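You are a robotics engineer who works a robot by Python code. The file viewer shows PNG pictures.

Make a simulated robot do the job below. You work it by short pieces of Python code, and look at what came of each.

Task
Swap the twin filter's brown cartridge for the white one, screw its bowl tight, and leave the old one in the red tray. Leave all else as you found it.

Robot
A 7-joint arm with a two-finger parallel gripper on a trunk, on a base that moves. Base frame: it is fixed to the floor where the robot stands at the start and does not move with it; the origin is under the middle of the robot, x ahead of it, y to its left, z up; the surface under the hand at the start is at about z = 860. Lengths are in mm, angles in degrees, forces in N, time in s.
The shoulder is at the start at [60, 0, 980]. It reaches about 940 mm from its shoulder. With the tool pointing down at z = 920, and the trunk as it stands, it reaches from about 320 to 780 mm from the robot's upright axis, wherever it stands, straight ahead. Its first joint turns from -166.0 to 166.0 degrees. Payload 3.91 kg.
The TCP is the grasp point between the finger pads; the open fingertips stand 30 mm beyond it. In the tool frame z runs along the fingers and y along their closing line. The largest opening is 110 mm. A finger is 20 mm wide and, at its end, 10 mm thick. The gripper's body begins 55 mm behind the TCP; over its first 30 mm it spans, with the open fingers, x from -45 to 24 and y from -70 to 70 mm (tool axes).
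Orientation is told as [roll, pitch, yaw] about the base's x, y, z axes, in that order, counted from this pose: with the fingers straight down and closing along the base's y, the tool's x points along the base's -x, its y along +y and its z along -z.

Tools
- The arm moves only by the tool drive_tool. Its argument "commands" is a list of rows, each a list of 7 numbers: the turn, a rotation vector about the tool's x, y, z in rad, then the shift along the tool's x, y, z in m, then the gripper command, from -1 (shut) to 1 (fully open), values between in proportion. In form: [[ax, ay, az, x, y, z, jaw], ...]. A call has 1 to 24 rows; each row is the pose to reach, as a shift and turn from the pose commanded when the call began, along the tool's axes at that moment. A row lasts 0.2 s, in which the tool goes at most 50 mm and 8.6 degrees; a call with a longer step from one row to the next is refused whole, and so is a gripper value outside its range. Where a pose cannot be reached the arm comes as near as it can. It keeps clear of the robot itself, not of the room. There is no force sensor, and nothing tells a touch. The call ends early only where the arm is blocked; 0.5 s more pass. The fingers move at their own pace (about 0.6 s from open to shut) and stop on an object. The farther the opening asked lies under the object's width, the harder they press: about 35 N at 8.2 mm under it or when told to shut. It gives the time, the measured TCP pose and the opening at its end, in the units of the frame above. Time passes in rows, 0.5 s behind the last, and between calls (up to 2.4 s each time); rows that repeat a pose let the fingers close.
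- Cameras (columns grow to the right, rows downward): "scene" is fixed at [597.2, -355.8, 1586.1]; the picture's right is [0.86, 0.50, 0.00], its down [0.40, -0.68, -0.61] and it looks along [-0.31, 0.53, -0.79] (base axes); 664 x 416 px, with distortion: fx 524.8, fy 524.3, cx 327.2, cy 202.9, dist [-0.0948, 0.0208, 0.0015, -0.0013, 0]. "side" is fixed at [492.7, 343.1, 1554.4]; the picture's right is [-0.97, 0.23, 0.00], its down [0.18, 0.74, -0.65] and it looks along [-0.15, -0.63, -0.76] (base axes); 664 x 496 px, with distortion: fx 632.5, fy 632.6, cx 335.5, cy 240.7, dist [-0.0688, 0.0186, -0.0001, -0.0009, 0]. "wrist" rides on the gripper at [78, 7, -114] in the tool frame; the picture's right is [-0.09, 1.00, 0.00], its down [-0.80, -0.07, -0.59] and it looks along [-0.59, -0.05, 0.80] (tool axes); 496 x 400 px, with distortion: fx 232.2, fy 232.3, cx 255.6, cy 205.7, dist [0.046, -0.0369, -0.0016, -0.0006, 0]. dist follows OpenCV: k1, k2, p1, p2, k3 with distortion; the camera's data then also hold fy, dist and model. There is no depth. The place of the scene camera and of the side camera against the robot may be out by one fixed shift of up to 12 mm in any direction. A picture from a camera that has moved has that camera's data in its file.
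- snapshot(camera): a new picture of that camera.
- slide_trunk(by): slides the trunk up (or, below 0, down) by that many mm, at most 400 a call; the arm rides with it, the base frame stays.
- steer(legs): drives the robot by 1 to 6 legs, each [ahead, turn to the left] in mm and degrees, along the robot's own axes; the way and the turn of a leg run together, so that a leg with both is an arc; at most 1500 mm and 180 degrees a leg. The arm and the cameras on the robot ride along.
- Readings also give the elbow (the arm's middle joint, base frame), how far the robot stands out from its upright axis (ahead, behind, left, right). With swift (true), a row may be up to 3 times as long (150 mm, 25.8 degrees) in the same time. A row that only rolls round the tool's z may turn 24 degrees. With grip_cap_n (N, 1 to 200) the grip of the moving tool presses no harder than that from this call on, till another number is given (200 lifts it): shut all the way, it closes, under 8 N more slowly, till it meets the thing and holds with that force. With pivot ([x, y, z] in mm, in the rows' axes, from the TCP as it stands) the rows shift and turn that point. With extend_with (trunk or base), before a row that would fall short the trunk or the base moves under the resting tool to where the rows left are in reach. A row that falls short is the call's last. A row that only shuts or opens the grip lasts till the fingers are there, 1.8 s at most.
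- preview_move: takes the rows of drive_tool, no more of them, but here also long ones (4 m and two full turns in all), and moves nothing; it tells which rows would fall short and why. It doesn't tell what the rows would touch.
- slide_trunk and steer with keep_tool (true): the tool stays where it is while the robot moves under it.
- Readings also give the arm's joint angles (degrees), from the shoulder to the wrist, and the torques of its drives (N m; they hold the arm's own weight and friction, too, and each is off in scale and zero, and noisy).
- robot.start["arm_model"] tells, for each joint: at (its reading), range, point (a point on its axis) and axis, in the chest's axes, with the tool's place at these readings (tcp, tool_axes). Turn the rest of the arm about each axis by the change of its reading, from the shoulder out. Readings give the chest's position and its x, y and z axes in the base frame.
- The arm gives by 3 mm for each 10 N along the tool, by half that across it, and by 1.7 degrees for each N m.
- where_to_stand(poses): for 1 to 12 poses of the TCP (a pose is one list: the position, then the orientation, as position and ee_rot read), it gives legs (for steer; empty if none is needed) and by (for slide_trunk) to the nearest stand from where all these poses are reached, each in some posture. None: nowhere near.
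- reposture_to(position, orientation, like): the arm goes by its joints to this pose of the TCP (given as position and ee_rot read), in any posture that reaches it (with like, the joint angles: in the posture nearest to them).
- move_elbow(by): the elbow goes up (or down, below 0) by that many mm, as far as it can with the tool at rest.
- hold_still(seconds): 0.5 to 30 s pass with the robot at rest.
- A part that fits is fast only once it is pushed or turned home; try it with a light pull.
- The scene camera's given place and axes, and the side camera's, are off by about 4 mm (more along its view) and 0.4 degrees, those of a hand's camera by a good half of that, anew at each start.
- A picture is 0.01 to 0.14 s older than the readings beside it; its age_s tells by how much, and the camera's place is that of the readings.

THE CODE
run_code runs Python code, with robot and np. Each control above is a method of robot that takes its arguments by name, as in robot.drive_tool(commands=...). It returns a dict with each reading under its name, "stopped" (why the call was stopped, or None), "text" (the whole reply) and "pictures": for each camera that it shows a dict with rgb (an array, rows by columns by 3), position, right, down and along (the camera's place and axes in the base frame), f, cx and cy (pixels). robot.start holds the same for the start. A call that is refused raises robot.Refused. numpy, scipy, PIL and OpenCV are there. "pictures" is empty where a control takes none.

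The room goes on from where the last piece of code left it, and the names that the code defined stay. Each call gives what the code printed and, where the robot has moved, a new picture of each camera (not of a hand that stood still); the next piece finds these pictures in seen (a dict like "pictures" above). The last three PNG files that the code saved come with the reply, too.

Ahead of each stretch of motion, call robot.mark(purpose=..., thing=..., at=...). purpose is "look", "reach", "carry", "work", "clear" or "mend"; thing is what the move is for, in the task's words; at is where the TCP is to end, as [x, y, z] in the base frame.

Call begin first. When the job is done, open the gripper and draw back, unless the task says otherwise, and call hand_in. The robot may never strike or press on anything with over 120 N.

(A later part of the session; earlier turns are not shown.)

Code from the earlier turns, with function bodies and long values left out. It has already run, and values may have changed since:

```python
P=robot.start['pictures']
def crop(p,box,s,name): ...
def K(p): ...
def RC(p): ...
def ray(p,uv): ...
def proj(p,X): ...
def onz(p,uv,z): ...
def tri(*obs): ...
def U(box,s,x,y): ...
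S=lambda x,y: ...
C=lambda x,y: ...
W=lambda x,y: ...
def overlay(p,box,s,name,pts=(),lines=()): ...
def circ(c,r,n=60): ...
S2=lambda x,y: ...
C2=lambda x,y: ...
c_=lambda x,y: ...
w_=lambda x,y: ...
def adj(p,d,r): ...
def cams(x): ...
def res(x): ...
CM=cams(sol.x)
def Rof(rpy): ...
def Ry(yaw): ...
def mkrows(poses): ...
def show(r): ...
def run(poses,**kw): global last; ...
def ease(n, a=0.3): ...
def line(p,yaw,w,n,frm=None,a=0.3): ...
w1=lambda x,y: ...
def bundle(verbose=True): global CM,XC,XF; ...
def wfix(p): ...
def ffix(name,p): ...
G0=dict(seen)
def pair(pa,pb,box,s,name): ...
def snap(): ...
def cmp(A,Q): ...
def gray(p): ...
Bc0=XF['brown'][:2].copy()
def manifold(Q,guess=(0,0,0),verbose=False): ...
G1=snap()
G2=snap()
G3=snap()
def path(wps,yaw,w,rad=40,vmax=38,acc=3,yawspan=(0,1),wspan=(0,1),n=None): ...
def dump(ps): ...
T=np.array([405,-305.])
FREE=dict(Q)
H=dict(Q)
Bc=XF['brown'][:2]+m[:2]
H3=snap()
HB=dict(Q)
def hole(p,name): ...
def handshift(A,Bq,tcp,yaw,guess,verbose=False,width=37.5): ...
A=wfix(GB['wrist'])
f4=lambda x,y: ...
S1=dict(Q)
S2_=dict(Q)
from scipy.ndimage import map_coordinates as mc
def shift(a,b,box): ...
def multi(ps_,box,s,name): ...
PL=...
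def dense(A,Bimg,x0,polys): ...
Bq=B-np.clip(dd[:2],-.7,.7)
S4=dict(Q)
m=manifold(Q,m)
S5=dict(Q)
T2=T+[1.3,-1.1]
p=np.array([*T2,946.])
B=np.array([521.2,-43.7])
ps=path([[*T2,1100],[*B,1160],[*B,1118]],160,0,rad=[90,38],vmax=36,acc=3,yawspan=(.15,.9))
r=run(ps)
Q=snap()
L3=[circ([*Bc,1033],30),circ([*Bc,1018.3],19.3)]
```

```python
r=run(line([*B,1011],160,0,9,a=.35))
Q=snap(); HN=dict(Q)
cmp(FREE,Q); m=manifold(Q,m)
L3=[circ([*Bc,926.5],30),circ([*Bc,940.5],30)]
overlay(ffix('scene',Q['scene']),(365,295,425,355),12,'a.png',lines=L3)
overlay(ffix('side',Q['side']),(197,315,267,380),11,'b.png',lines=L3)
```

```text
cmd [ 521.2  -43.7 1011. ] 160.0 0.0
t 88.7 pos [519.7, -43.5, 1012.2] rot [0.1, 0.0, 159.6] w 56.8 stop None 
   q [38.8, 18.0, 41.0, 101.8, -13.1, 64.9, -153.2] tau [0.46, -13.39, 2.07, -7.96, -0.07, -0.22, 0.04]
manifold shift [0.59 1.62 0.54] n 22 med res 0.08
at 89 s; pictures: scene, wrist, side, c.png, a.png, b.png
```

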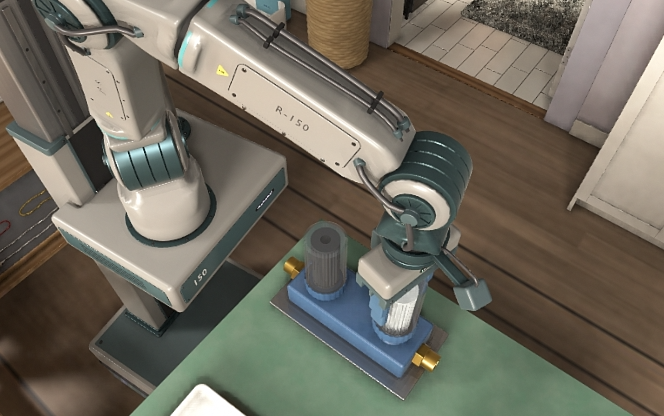

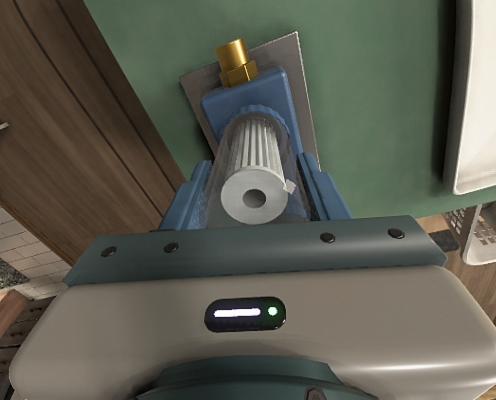

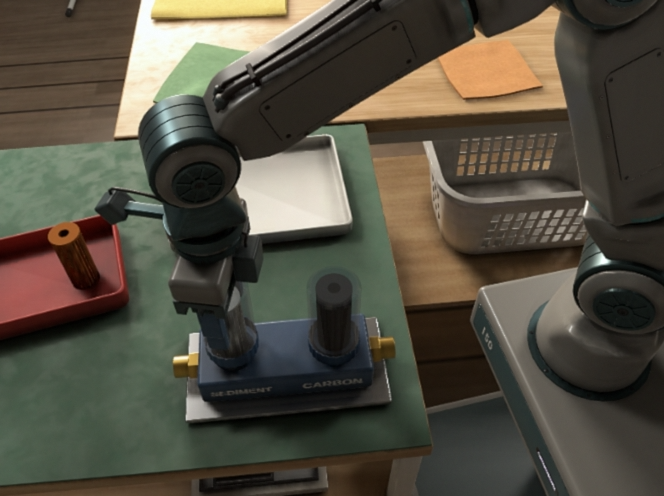

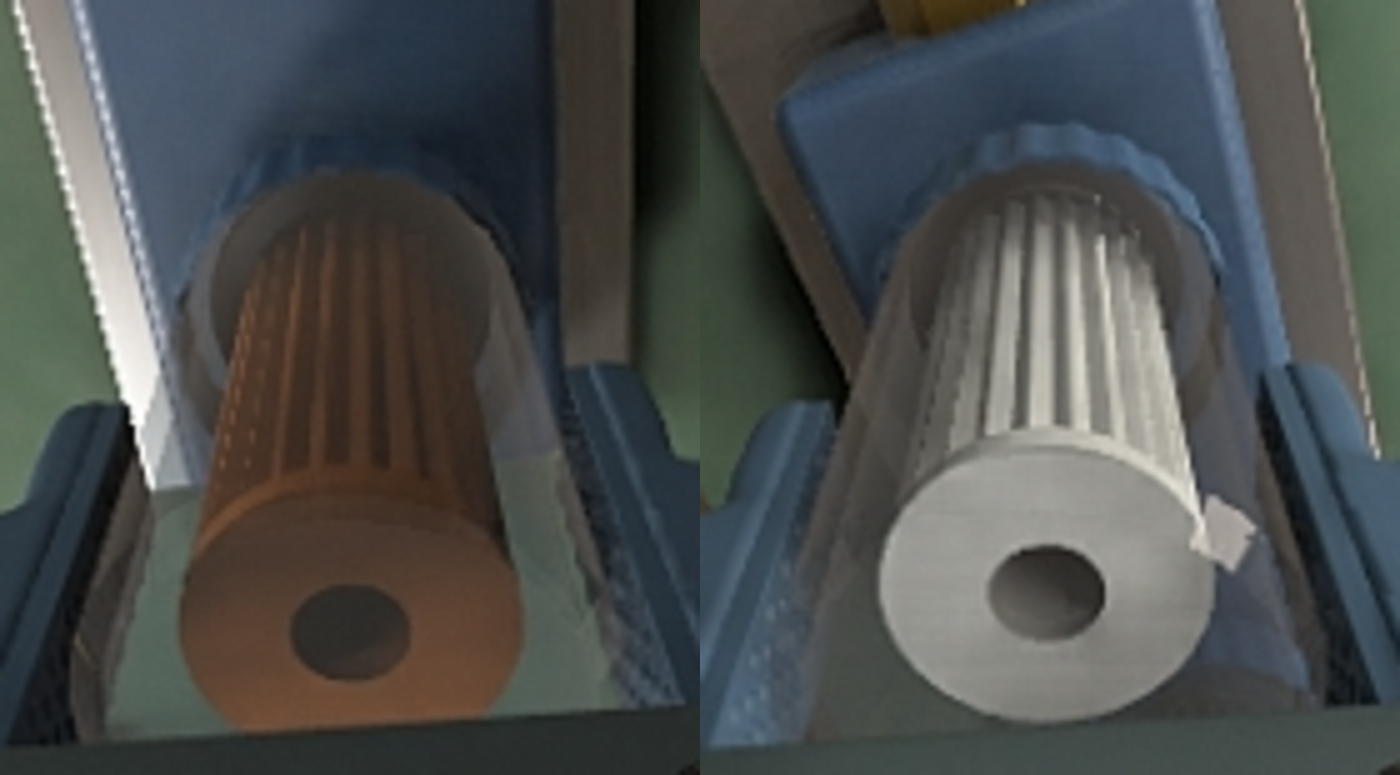

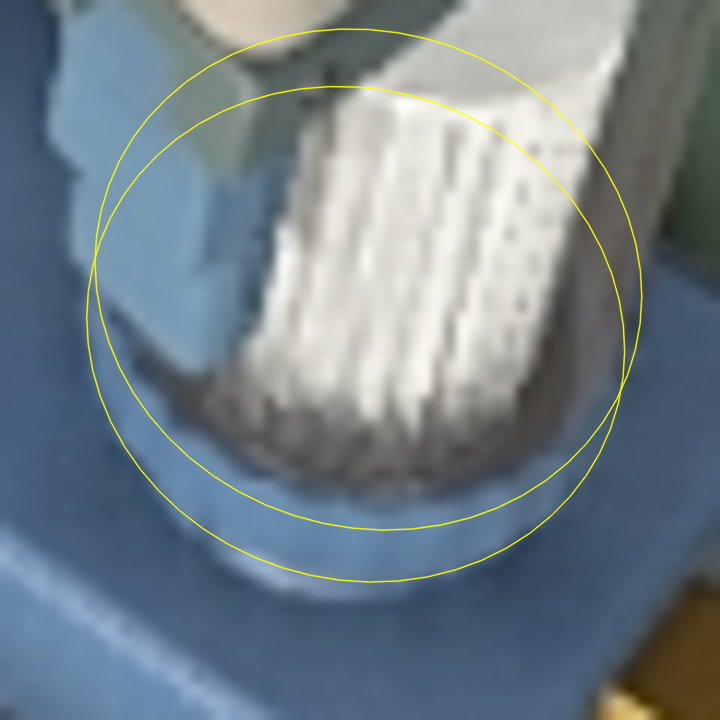

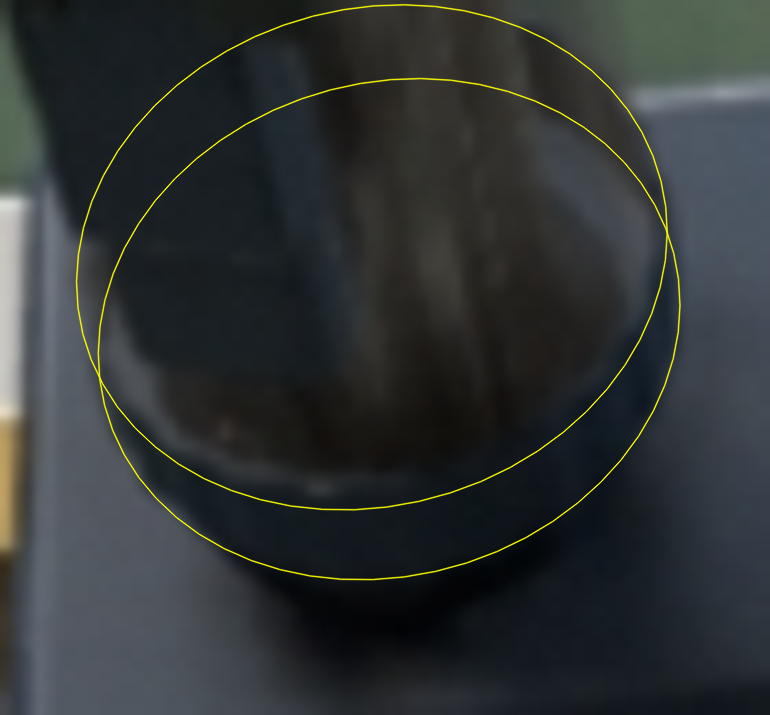

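```python
robot.mark(purpose='work',thing='screw the bowl on',at=[521.2,-43.7,995])
r=run(line([*B,999],160,0,4,a=.35))
Q=snap(); E0=dict(Q); cmp(G3,Q); m=manifold(Q,m)
```

```text
cmd [521.2 -43.7 999. ] 160.0 0.0
t 89.8 pos [520.2, -43.9, 1004.7] rot [-0.2, 0.0, 160.0] w 56.8 stop None 
   q [38.7, 18.7, 40.9, 102.5, -13.4, 63.8, -153.3] tau [-0.07, -9.96, 2.11, -3.38, 0.1, 0.46, 0.06]
manifold shift [0.62 1.63 0.56] n 22 med res 0.09
at 90 s; pictures: scene, wrist, side, a.png, b.png, c.png
```

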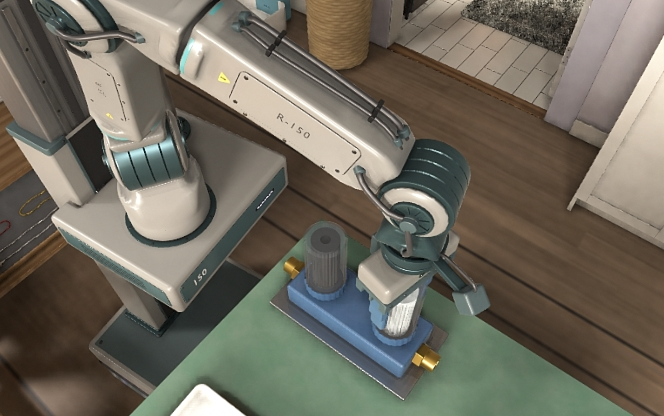

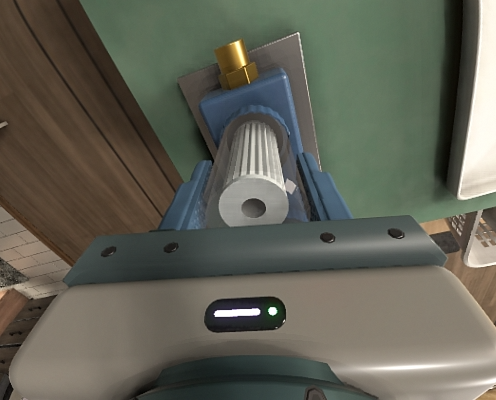

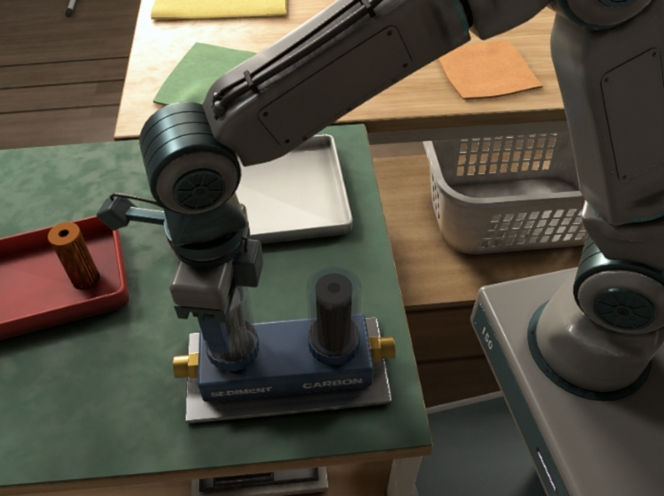

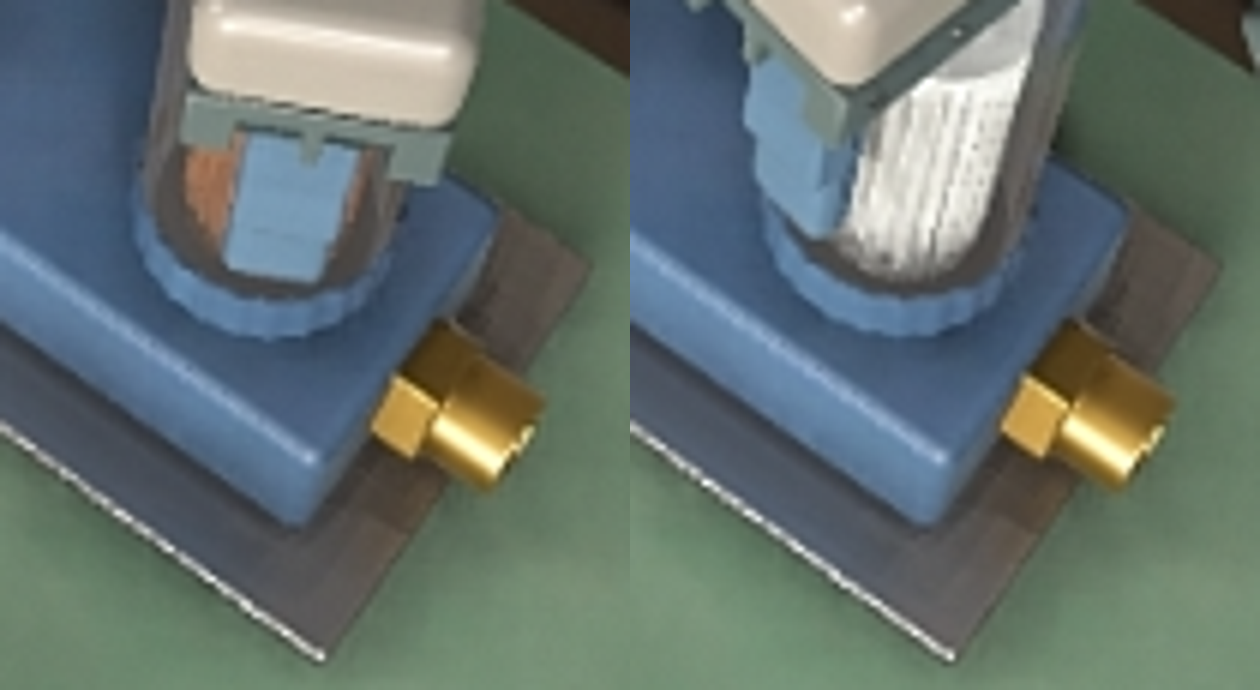

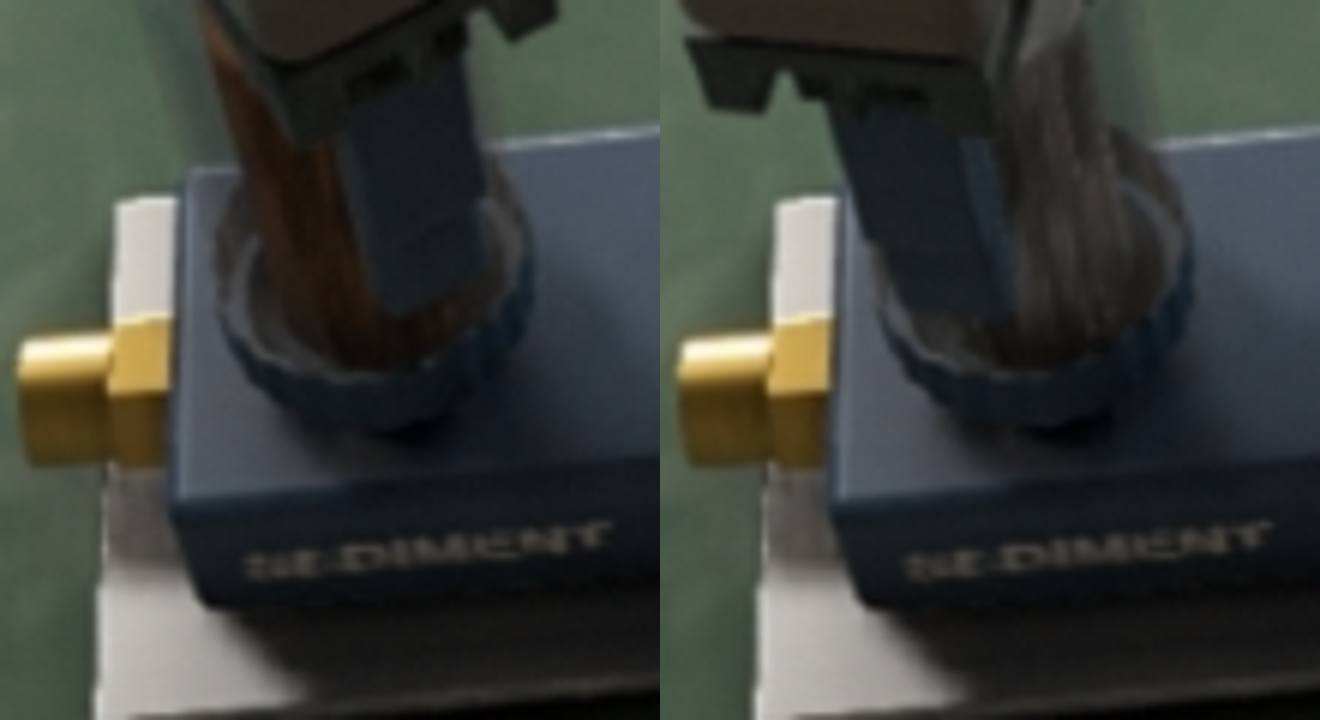

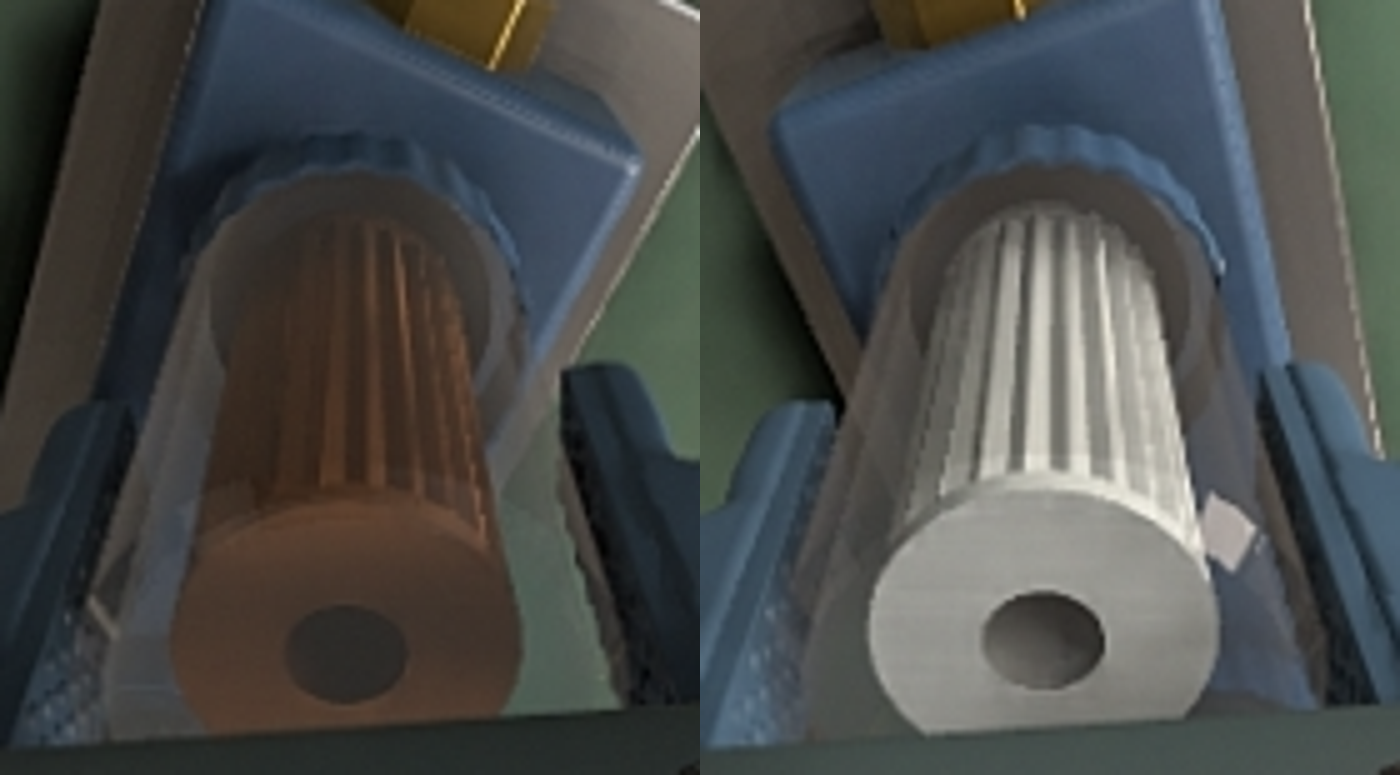

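```python
r=run(line([*B,997],-160,0,21,a=.2))
Q=snap(); E1=dict(Q); cmp(G2,Q); m=manifold(Q,m)
```

```text
cmd [521.2 -43.7 997. ] -160.0 0.0
t 94.3 pos [520.4, -44.6, 1002.2] rot [-0.2, 0.0, -159.8] w 56.9 stop None 
   q [-2.2, 15.3, -9.1, 102.6, 2.8, 62.3, 151.9] tau [-0.82, -11.66, 0.36, -5.63, 0.3, 0.02, 0.12]
manifold shift [0.61 1.64 0.55] n 22 med res 0.09
at 94 s; pictures: scene, wrist, side, a.png, b.png, c.png
```

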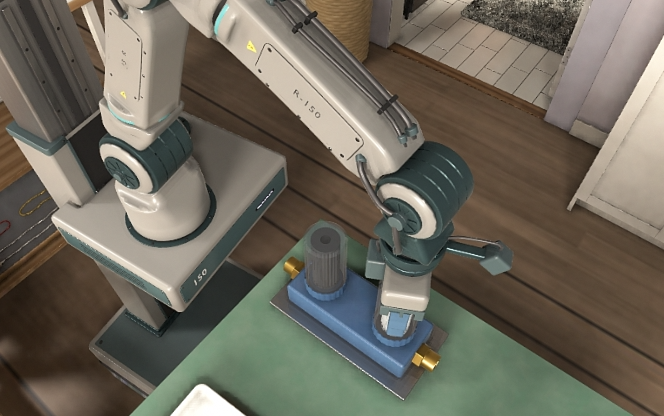

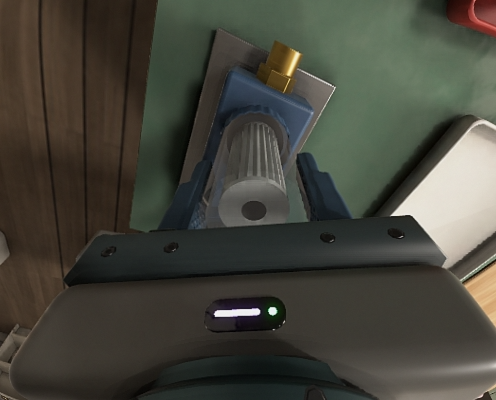

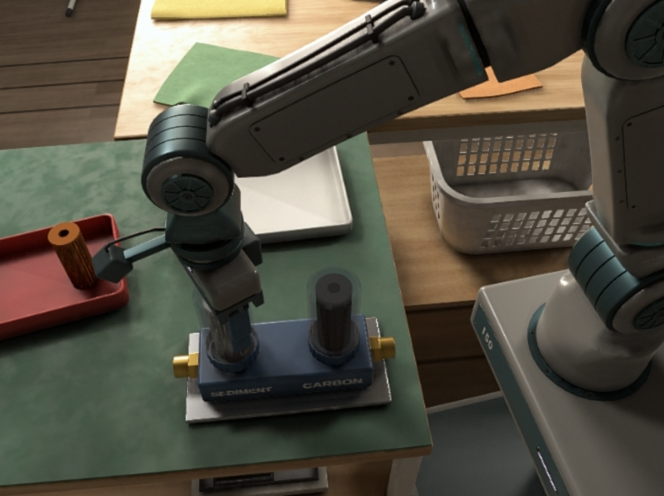

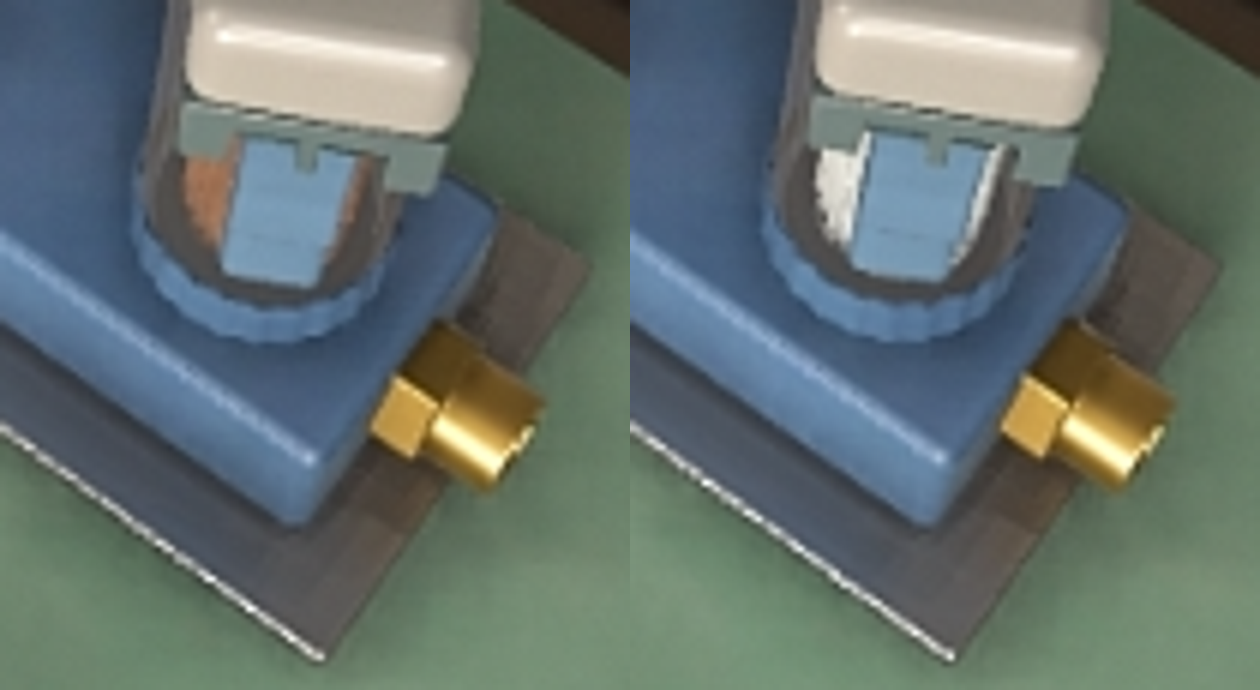

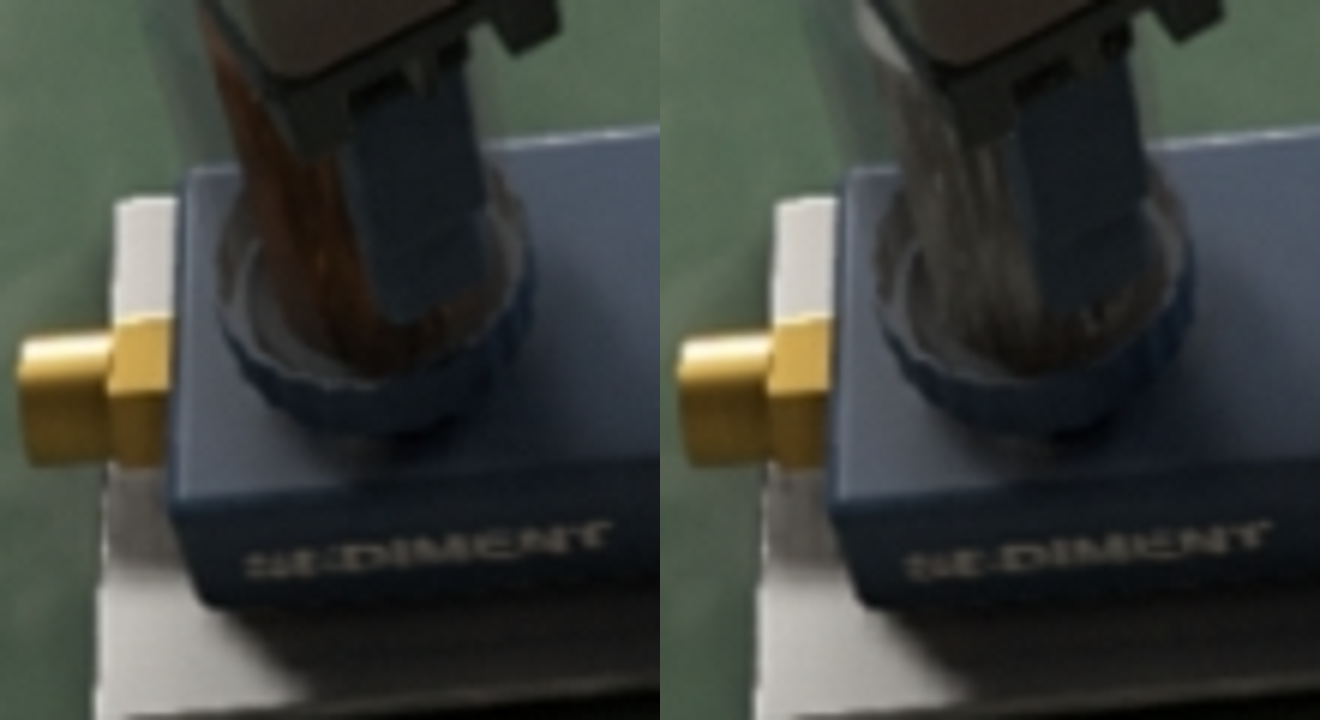

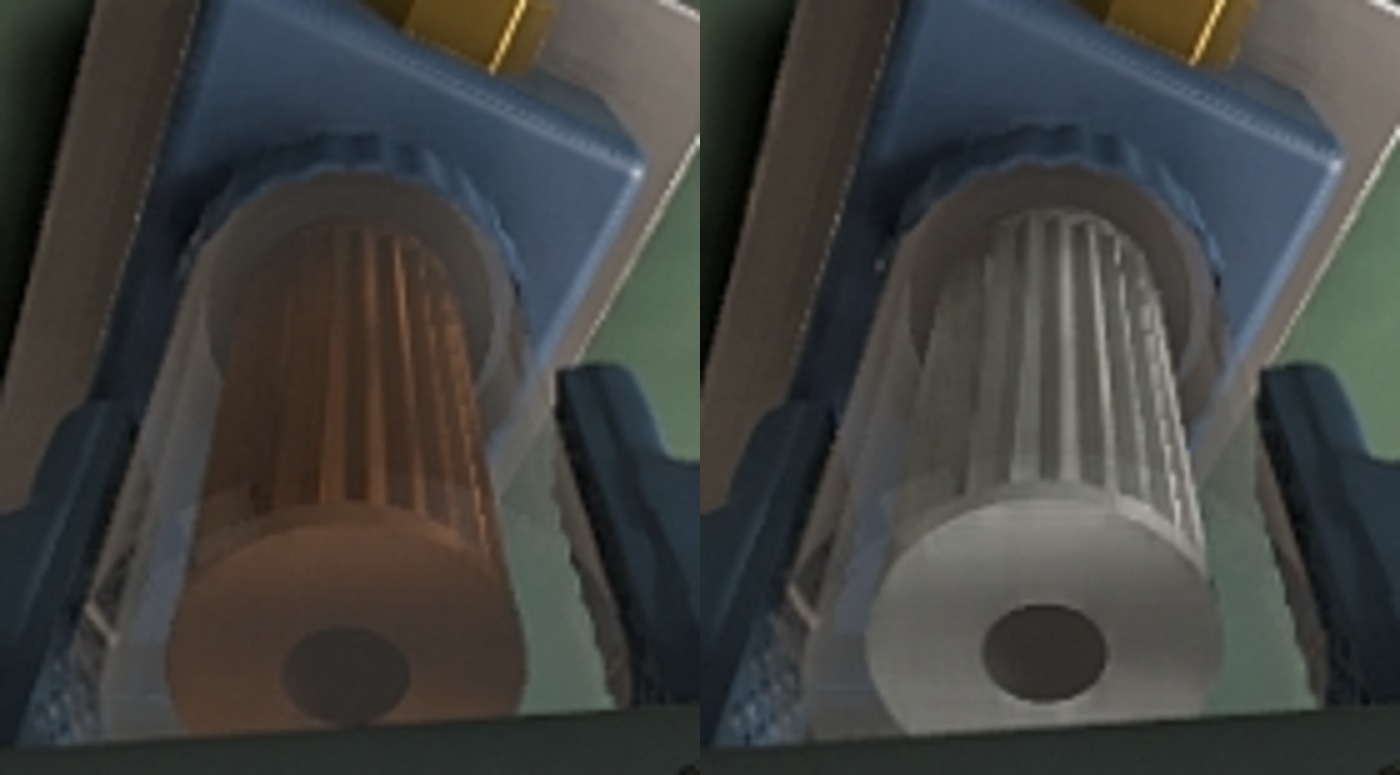

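```python
def rewind(z,y0,y1):
    p=np.array([*B,z]); n=int(np.ceil(abs(y1-y0)/19))
    ps=[(p,y0,76),(p,y0,76)]+line(p,y1,76,n,frm=(p,y0,76),a=0.18)+[(p,y1,76),(p,y1,0)]
    return run(ps)
B=np.array([521.4,-43.6])
robot.mark(purpose='work',thing='screw the bowl on',at=[521.4,-43.6,996])
r=rewind(998.5,-160,160)
E2a=snap()
r=run(line([*B,993.5],-160,0,20,a=.2))
Q=snap(); E2=dict(Q); cmp(G1,Q); m=manifold(Q,m)
```

```text
cmd [521.4 -43.6 998.5] 160 0
t 99.4 pos [520.2, -43.3, 999.9] rot [0.0, -0.1, 160.2] w 57.6 stop None 
   q [37.8, 18.7, 39.9, 103.0, -13.5, 63.1, -153.4] tau [-0.81, -13.46, 3.01, -7.19, 0.37, 0.11, 0.09]
cmd [521.4 -43.6 993.5] -160.0 0.0
t 103.7 pos [520.5, -45.0, 998.1] rot [0.1, 0.0, -159.9] w 57.6 stop None 
   q [-3.4, 15.6, -10.5, 103.2, 3.0, 61.4, 151.7] tau [-1.33, -12.42, 1.09, -6.5, 0.57, -0.21, 0.12]
manifold shift [0.61 1.67 0.54] n 22 med res 0.09
at 104 s; pictures: scene, wrist, side, a.png, b.png, c.png
```

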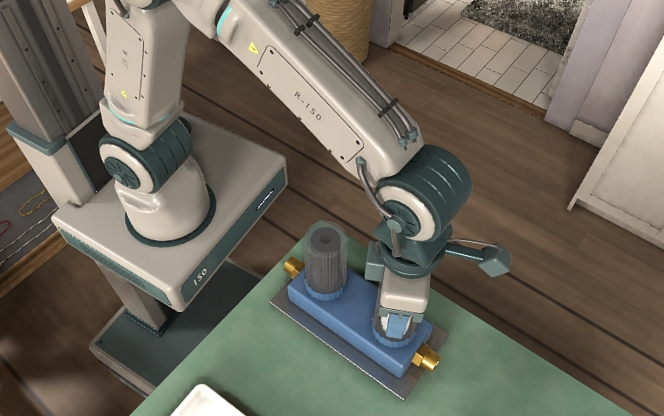

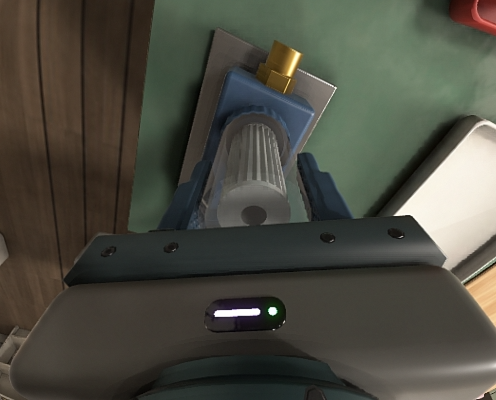

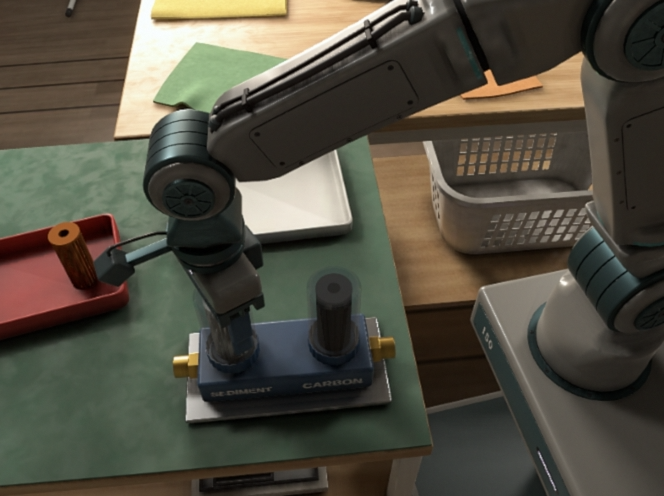

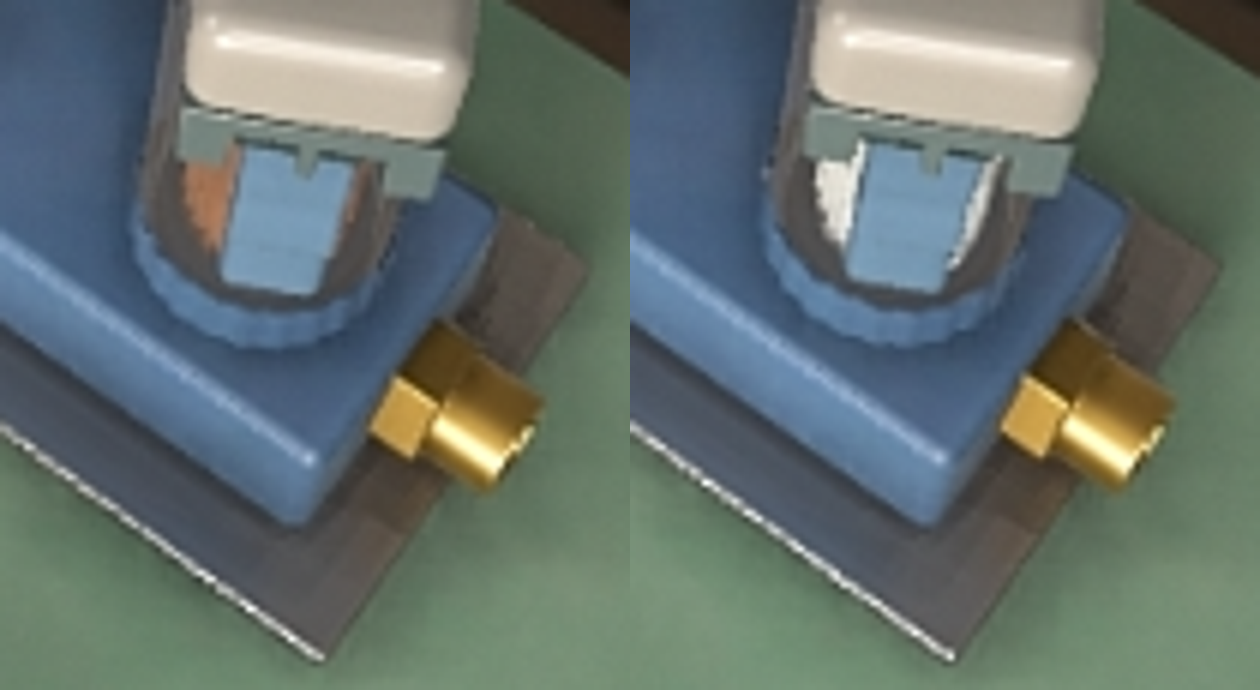

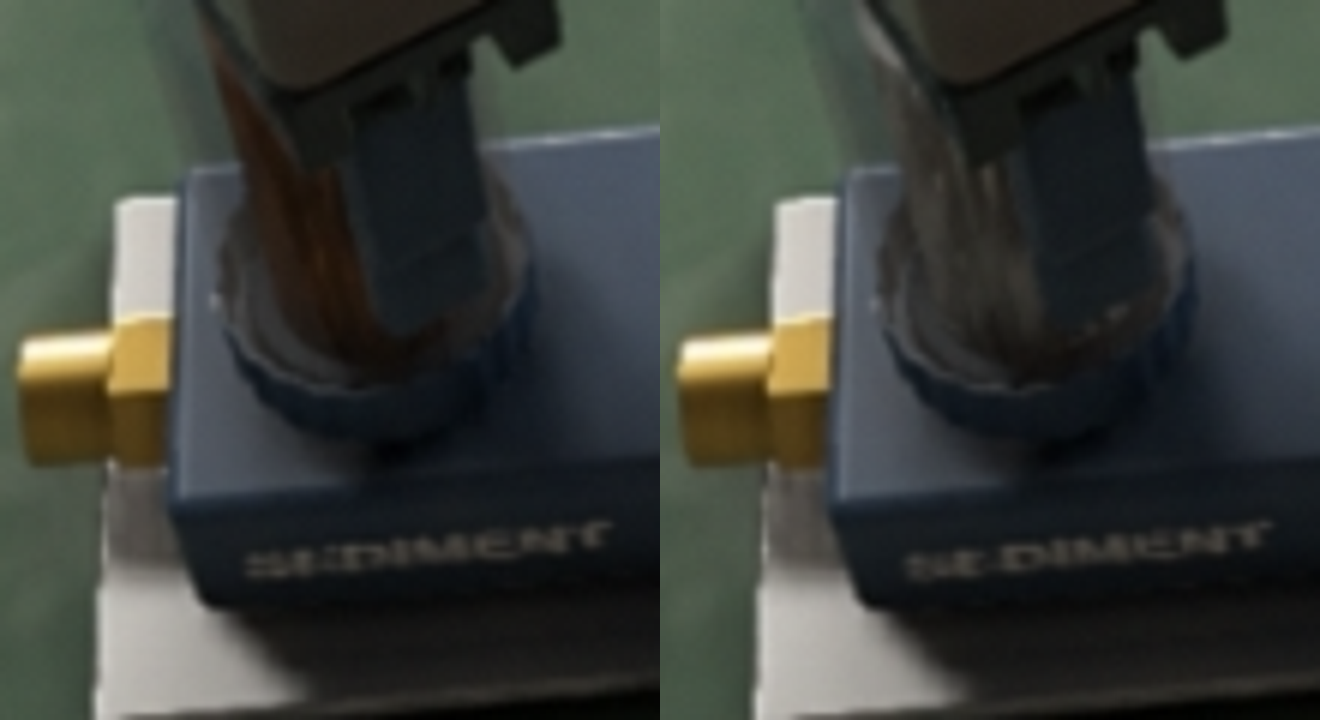

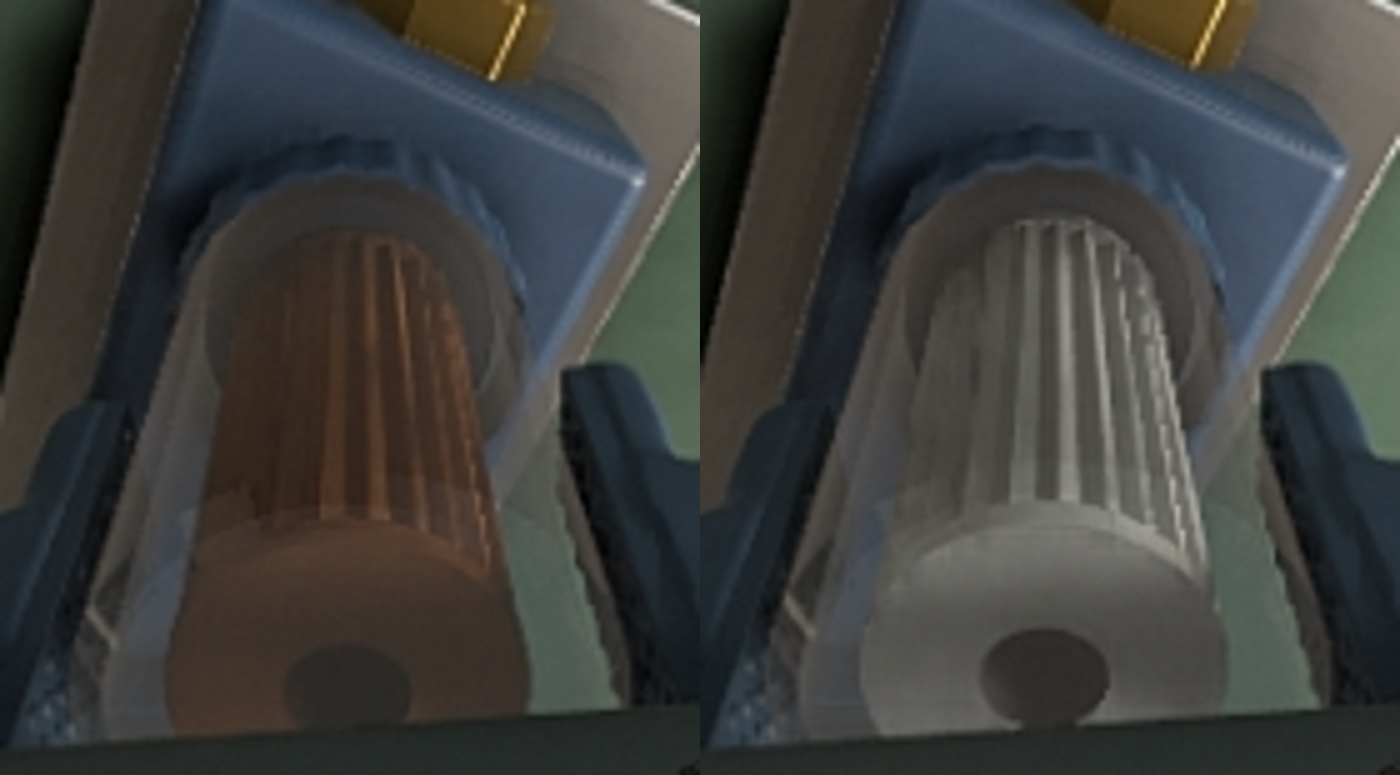

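```python
def collar(Qq,mm):
    # profile across the collar's near edges, sampled on a cylinder r=29.5 about the neck axis, as a function of z
    c=Bc0+mm[:2]; out={}
    for cam,a0 in (('scene',-76),('side',94)):
        img=Qq[cam]['rgb'].astype(float); g=img[...,2]-img[...,0]*(1 if cam=='scene' else 0)
        zs=np.arange(900,945,.25); an=np.radians(a0+np.arange(-36,36,1.))
        pr=[]
        for z in zs:
            u=proj(CM[cam],np.c_[c[0]+29.5*np.cos(an),c[1]+29.5*np.sin(an),z+0*an]); pr.append(mc(g,[u[:,1],u[:,0]],order=1).mean())
        out[cam]=np.array(pr)
    return zs,out
import matplotlib; matplotlib.use('Agg')
```

```text
Traceback (most recent call last):
  File "code50", line 13, in <module>
    import matplotlib; matplotlib.use('Agg')
    ^^^^^^^^^^^^^^^^^
ModuleNotFoundError: No module named 'matplotlib'
at 104 s; pictures: none, as the robot has not moved
```

```python
def edge(Qq,mm):
    zs,o=collar(Qq,mm); p=o['scene']; 
    lo=p[(zs>918)&(zs<924)].mean(); k=np.argmin(np.where(zs>925,p,1e9)); hi=p[k]
    half=(p.max()+hi)/2; i=np.argmax(p); 
    while p[i]>half: i+=1
    return round(float(zs[i-1]+.25*(p[i-1]-half)/(p[i-1]-p[i])),2)
mm=m.copy()
for nm,q,m_ in [('start',P,np.zeros(3)),('G0 0',G0,np.zeros(3)),('G1 325',G1,mm),('G2 645',G2,mm),('G3 965',G3,mm),('FREE',FREE,mm),('E0',E0,mm),('E1',E1,mm),('E2a',E2a,mm),('E2',E2,mm)]:
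    print(nm,edge(q,m_))
```

```text
start 929.28
G0 0 927.83
G1 325 929.87
G2 645 932.84
G3 965 935.95
FREE 939.11
E0 937.3
E1 934.52
E2a 934.72
E2 931.11
at 104 s; pictures: none, as the robot has not moved
```

```python
B=np.array([521.6,-43.5])
robot.mark(purpose='work',thing='screw the bowl on',at=[521.6,-43.5,994])
r=rewind(996,-160,160)
r=run(line([*B,991],-160,0,20,a=.2))
Q=snap(); E3=dict(Q); cmp(G0,Q); m=manifold(Q,m); print(edge(Q,m))
```

```text
cmd [521.6 -43.5 996. ] 160 0
t 108.8 pos [520.3, -44.5, 998.3] rot [0.1, -0.1, 159.9] w 56.5 stop None 
   q [36.9, 18.7, 38.8, 103.2, -13.2, 62.8, -153.4] tau [-0.74, -13.66, 3.09, -7.12, 0.42, 0.08, -0.01]
cmd [521.6 -43.5 991. ] -160.0 0.0
t 113.1 pos [521.0, -43.1, 994.0] rot [0.2, -0.1, -160.3] w 56.5 stop None 
   q [-4.5, 15.8, -11.8, 103.4, 3.4, 61.2, 151.7] tau [-1.26, -12.16, 0.92, -6.61, 0.43, -0.23, 0.12]
manifold shift [0.6  1.66 0.54] n 23 med res 0.11
928.59
at 113 s; pictures: scene, wrist, side, a.png, b.png, c.png
```

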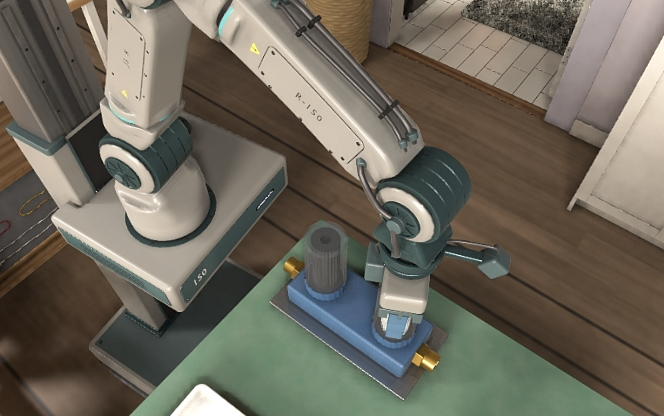

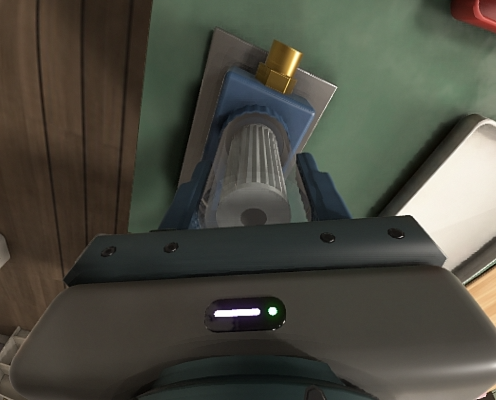

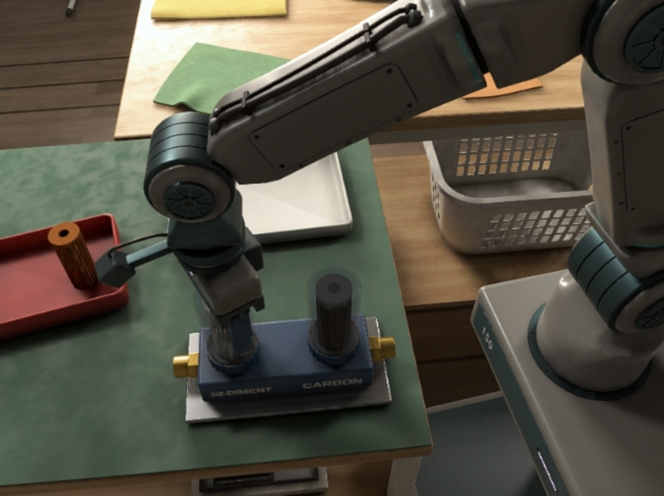

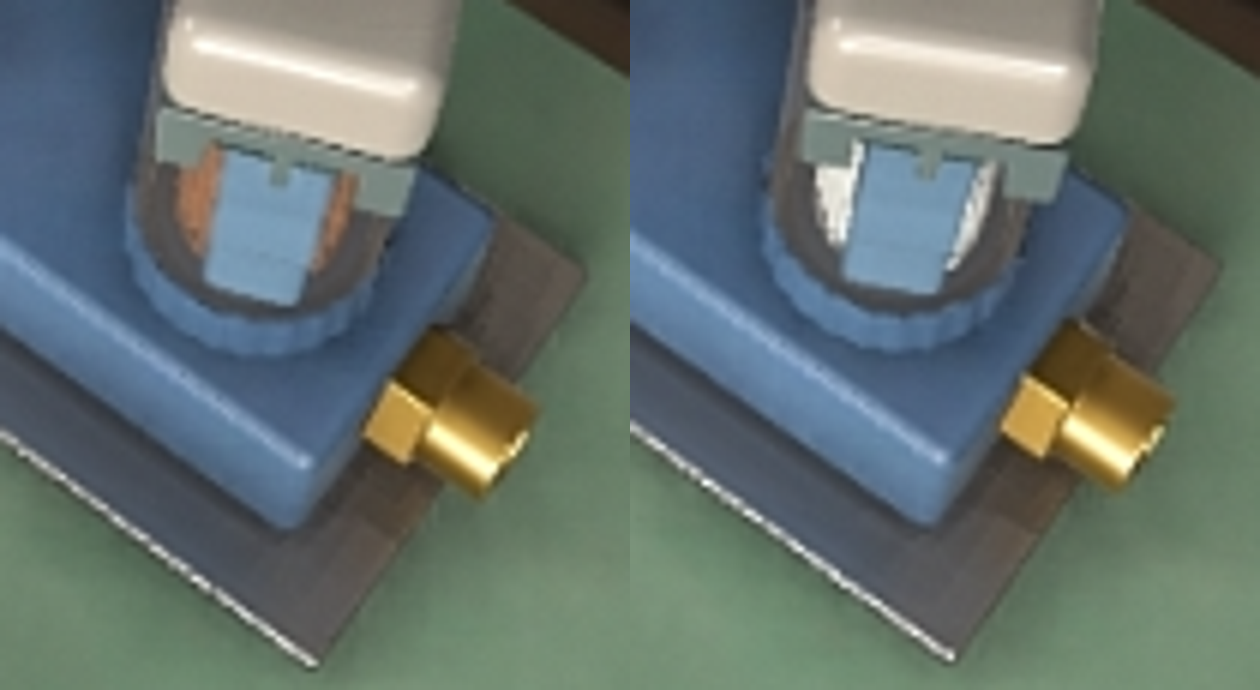

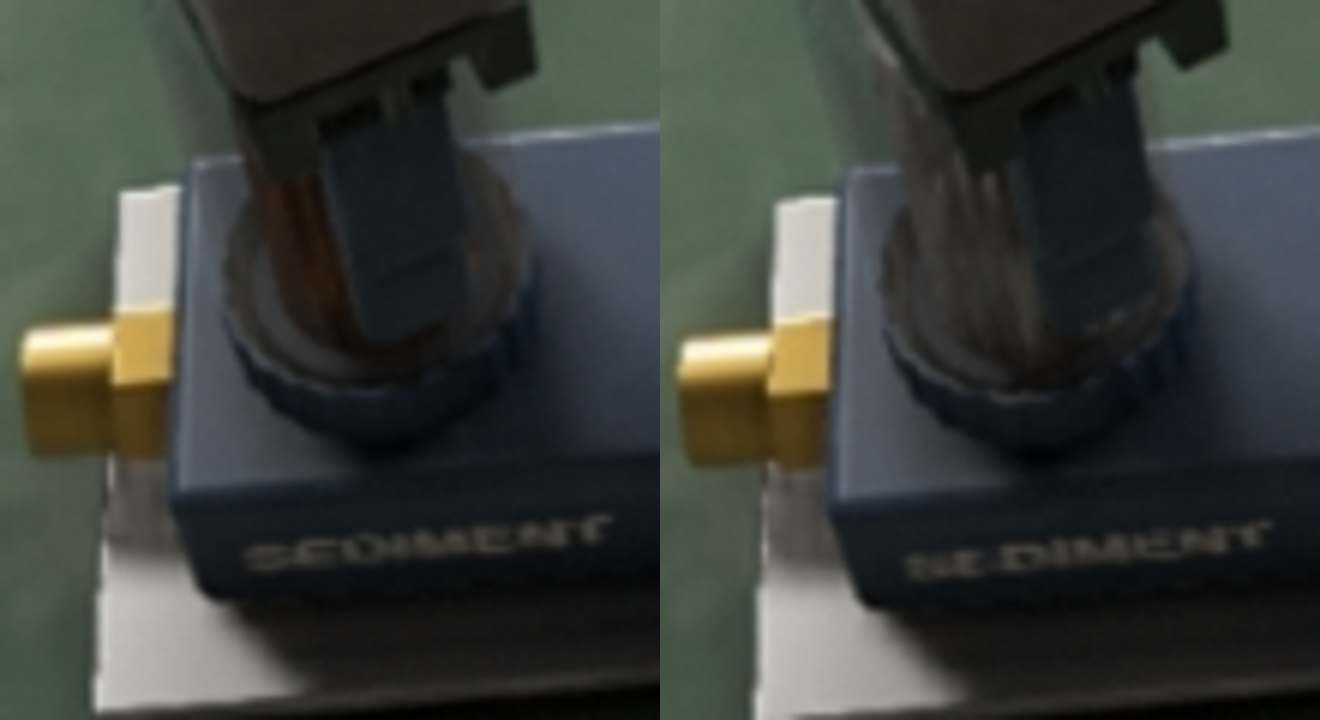

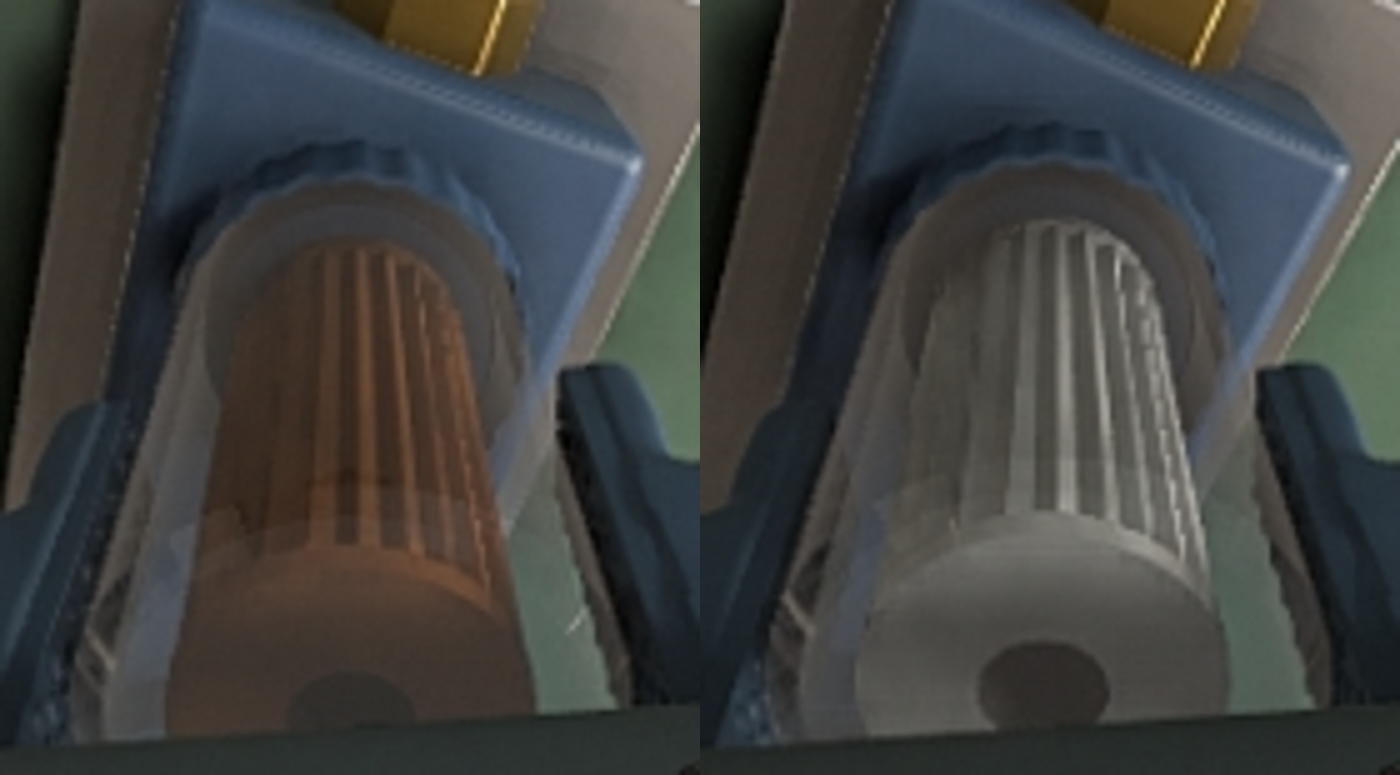

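```python
B=np.array([522.0,-43.6])
robot.mark(purpose='work',thing='screw the bowl tight',at=[522,-43.6,994])
r=rewind(993.5,-160,90)
E4a=snap()
r=run(line([*B,986],-20,0,10,a=.25))
Q=snap(); E4=dict(Q); cmp(E4a,Q); m=manifold(Q,m); print(edge(Q,m))
```

```text
cmd [522.  -43.6 993.5] 90 0
t 117.6 pos [521.8, -43.2, 995.1] rot [0.2, 0.0, 90.0] w 57.2 stop None 
   q [26.9, 17.0, 26.1, 103.1, -8.4, 62.0, -87.9] tau [0.36, -13.66, 1.56, -7.94, 0.02, 0.01, 0.06]
cmd [522.  -43.6 986. ] -20.0 0.0
t 119.9 pos [522.1, -44.0, 994.7] rot [0.1, 0.0, -19.7] w 57.2 stop None 
   q [11.8, 15.9, 7.6, 103.1, -2.1, 61.1, 16.2] tau [-0.67, -7.58, 0.94, -2.22, 0.49, 0.04, 0.34]
manifold shift [0.59 1.64 0.54] n 22 med res 0.09
927.97
at 120 s; pictures: scene, wrist, side, a.png, b.png, c.png
```

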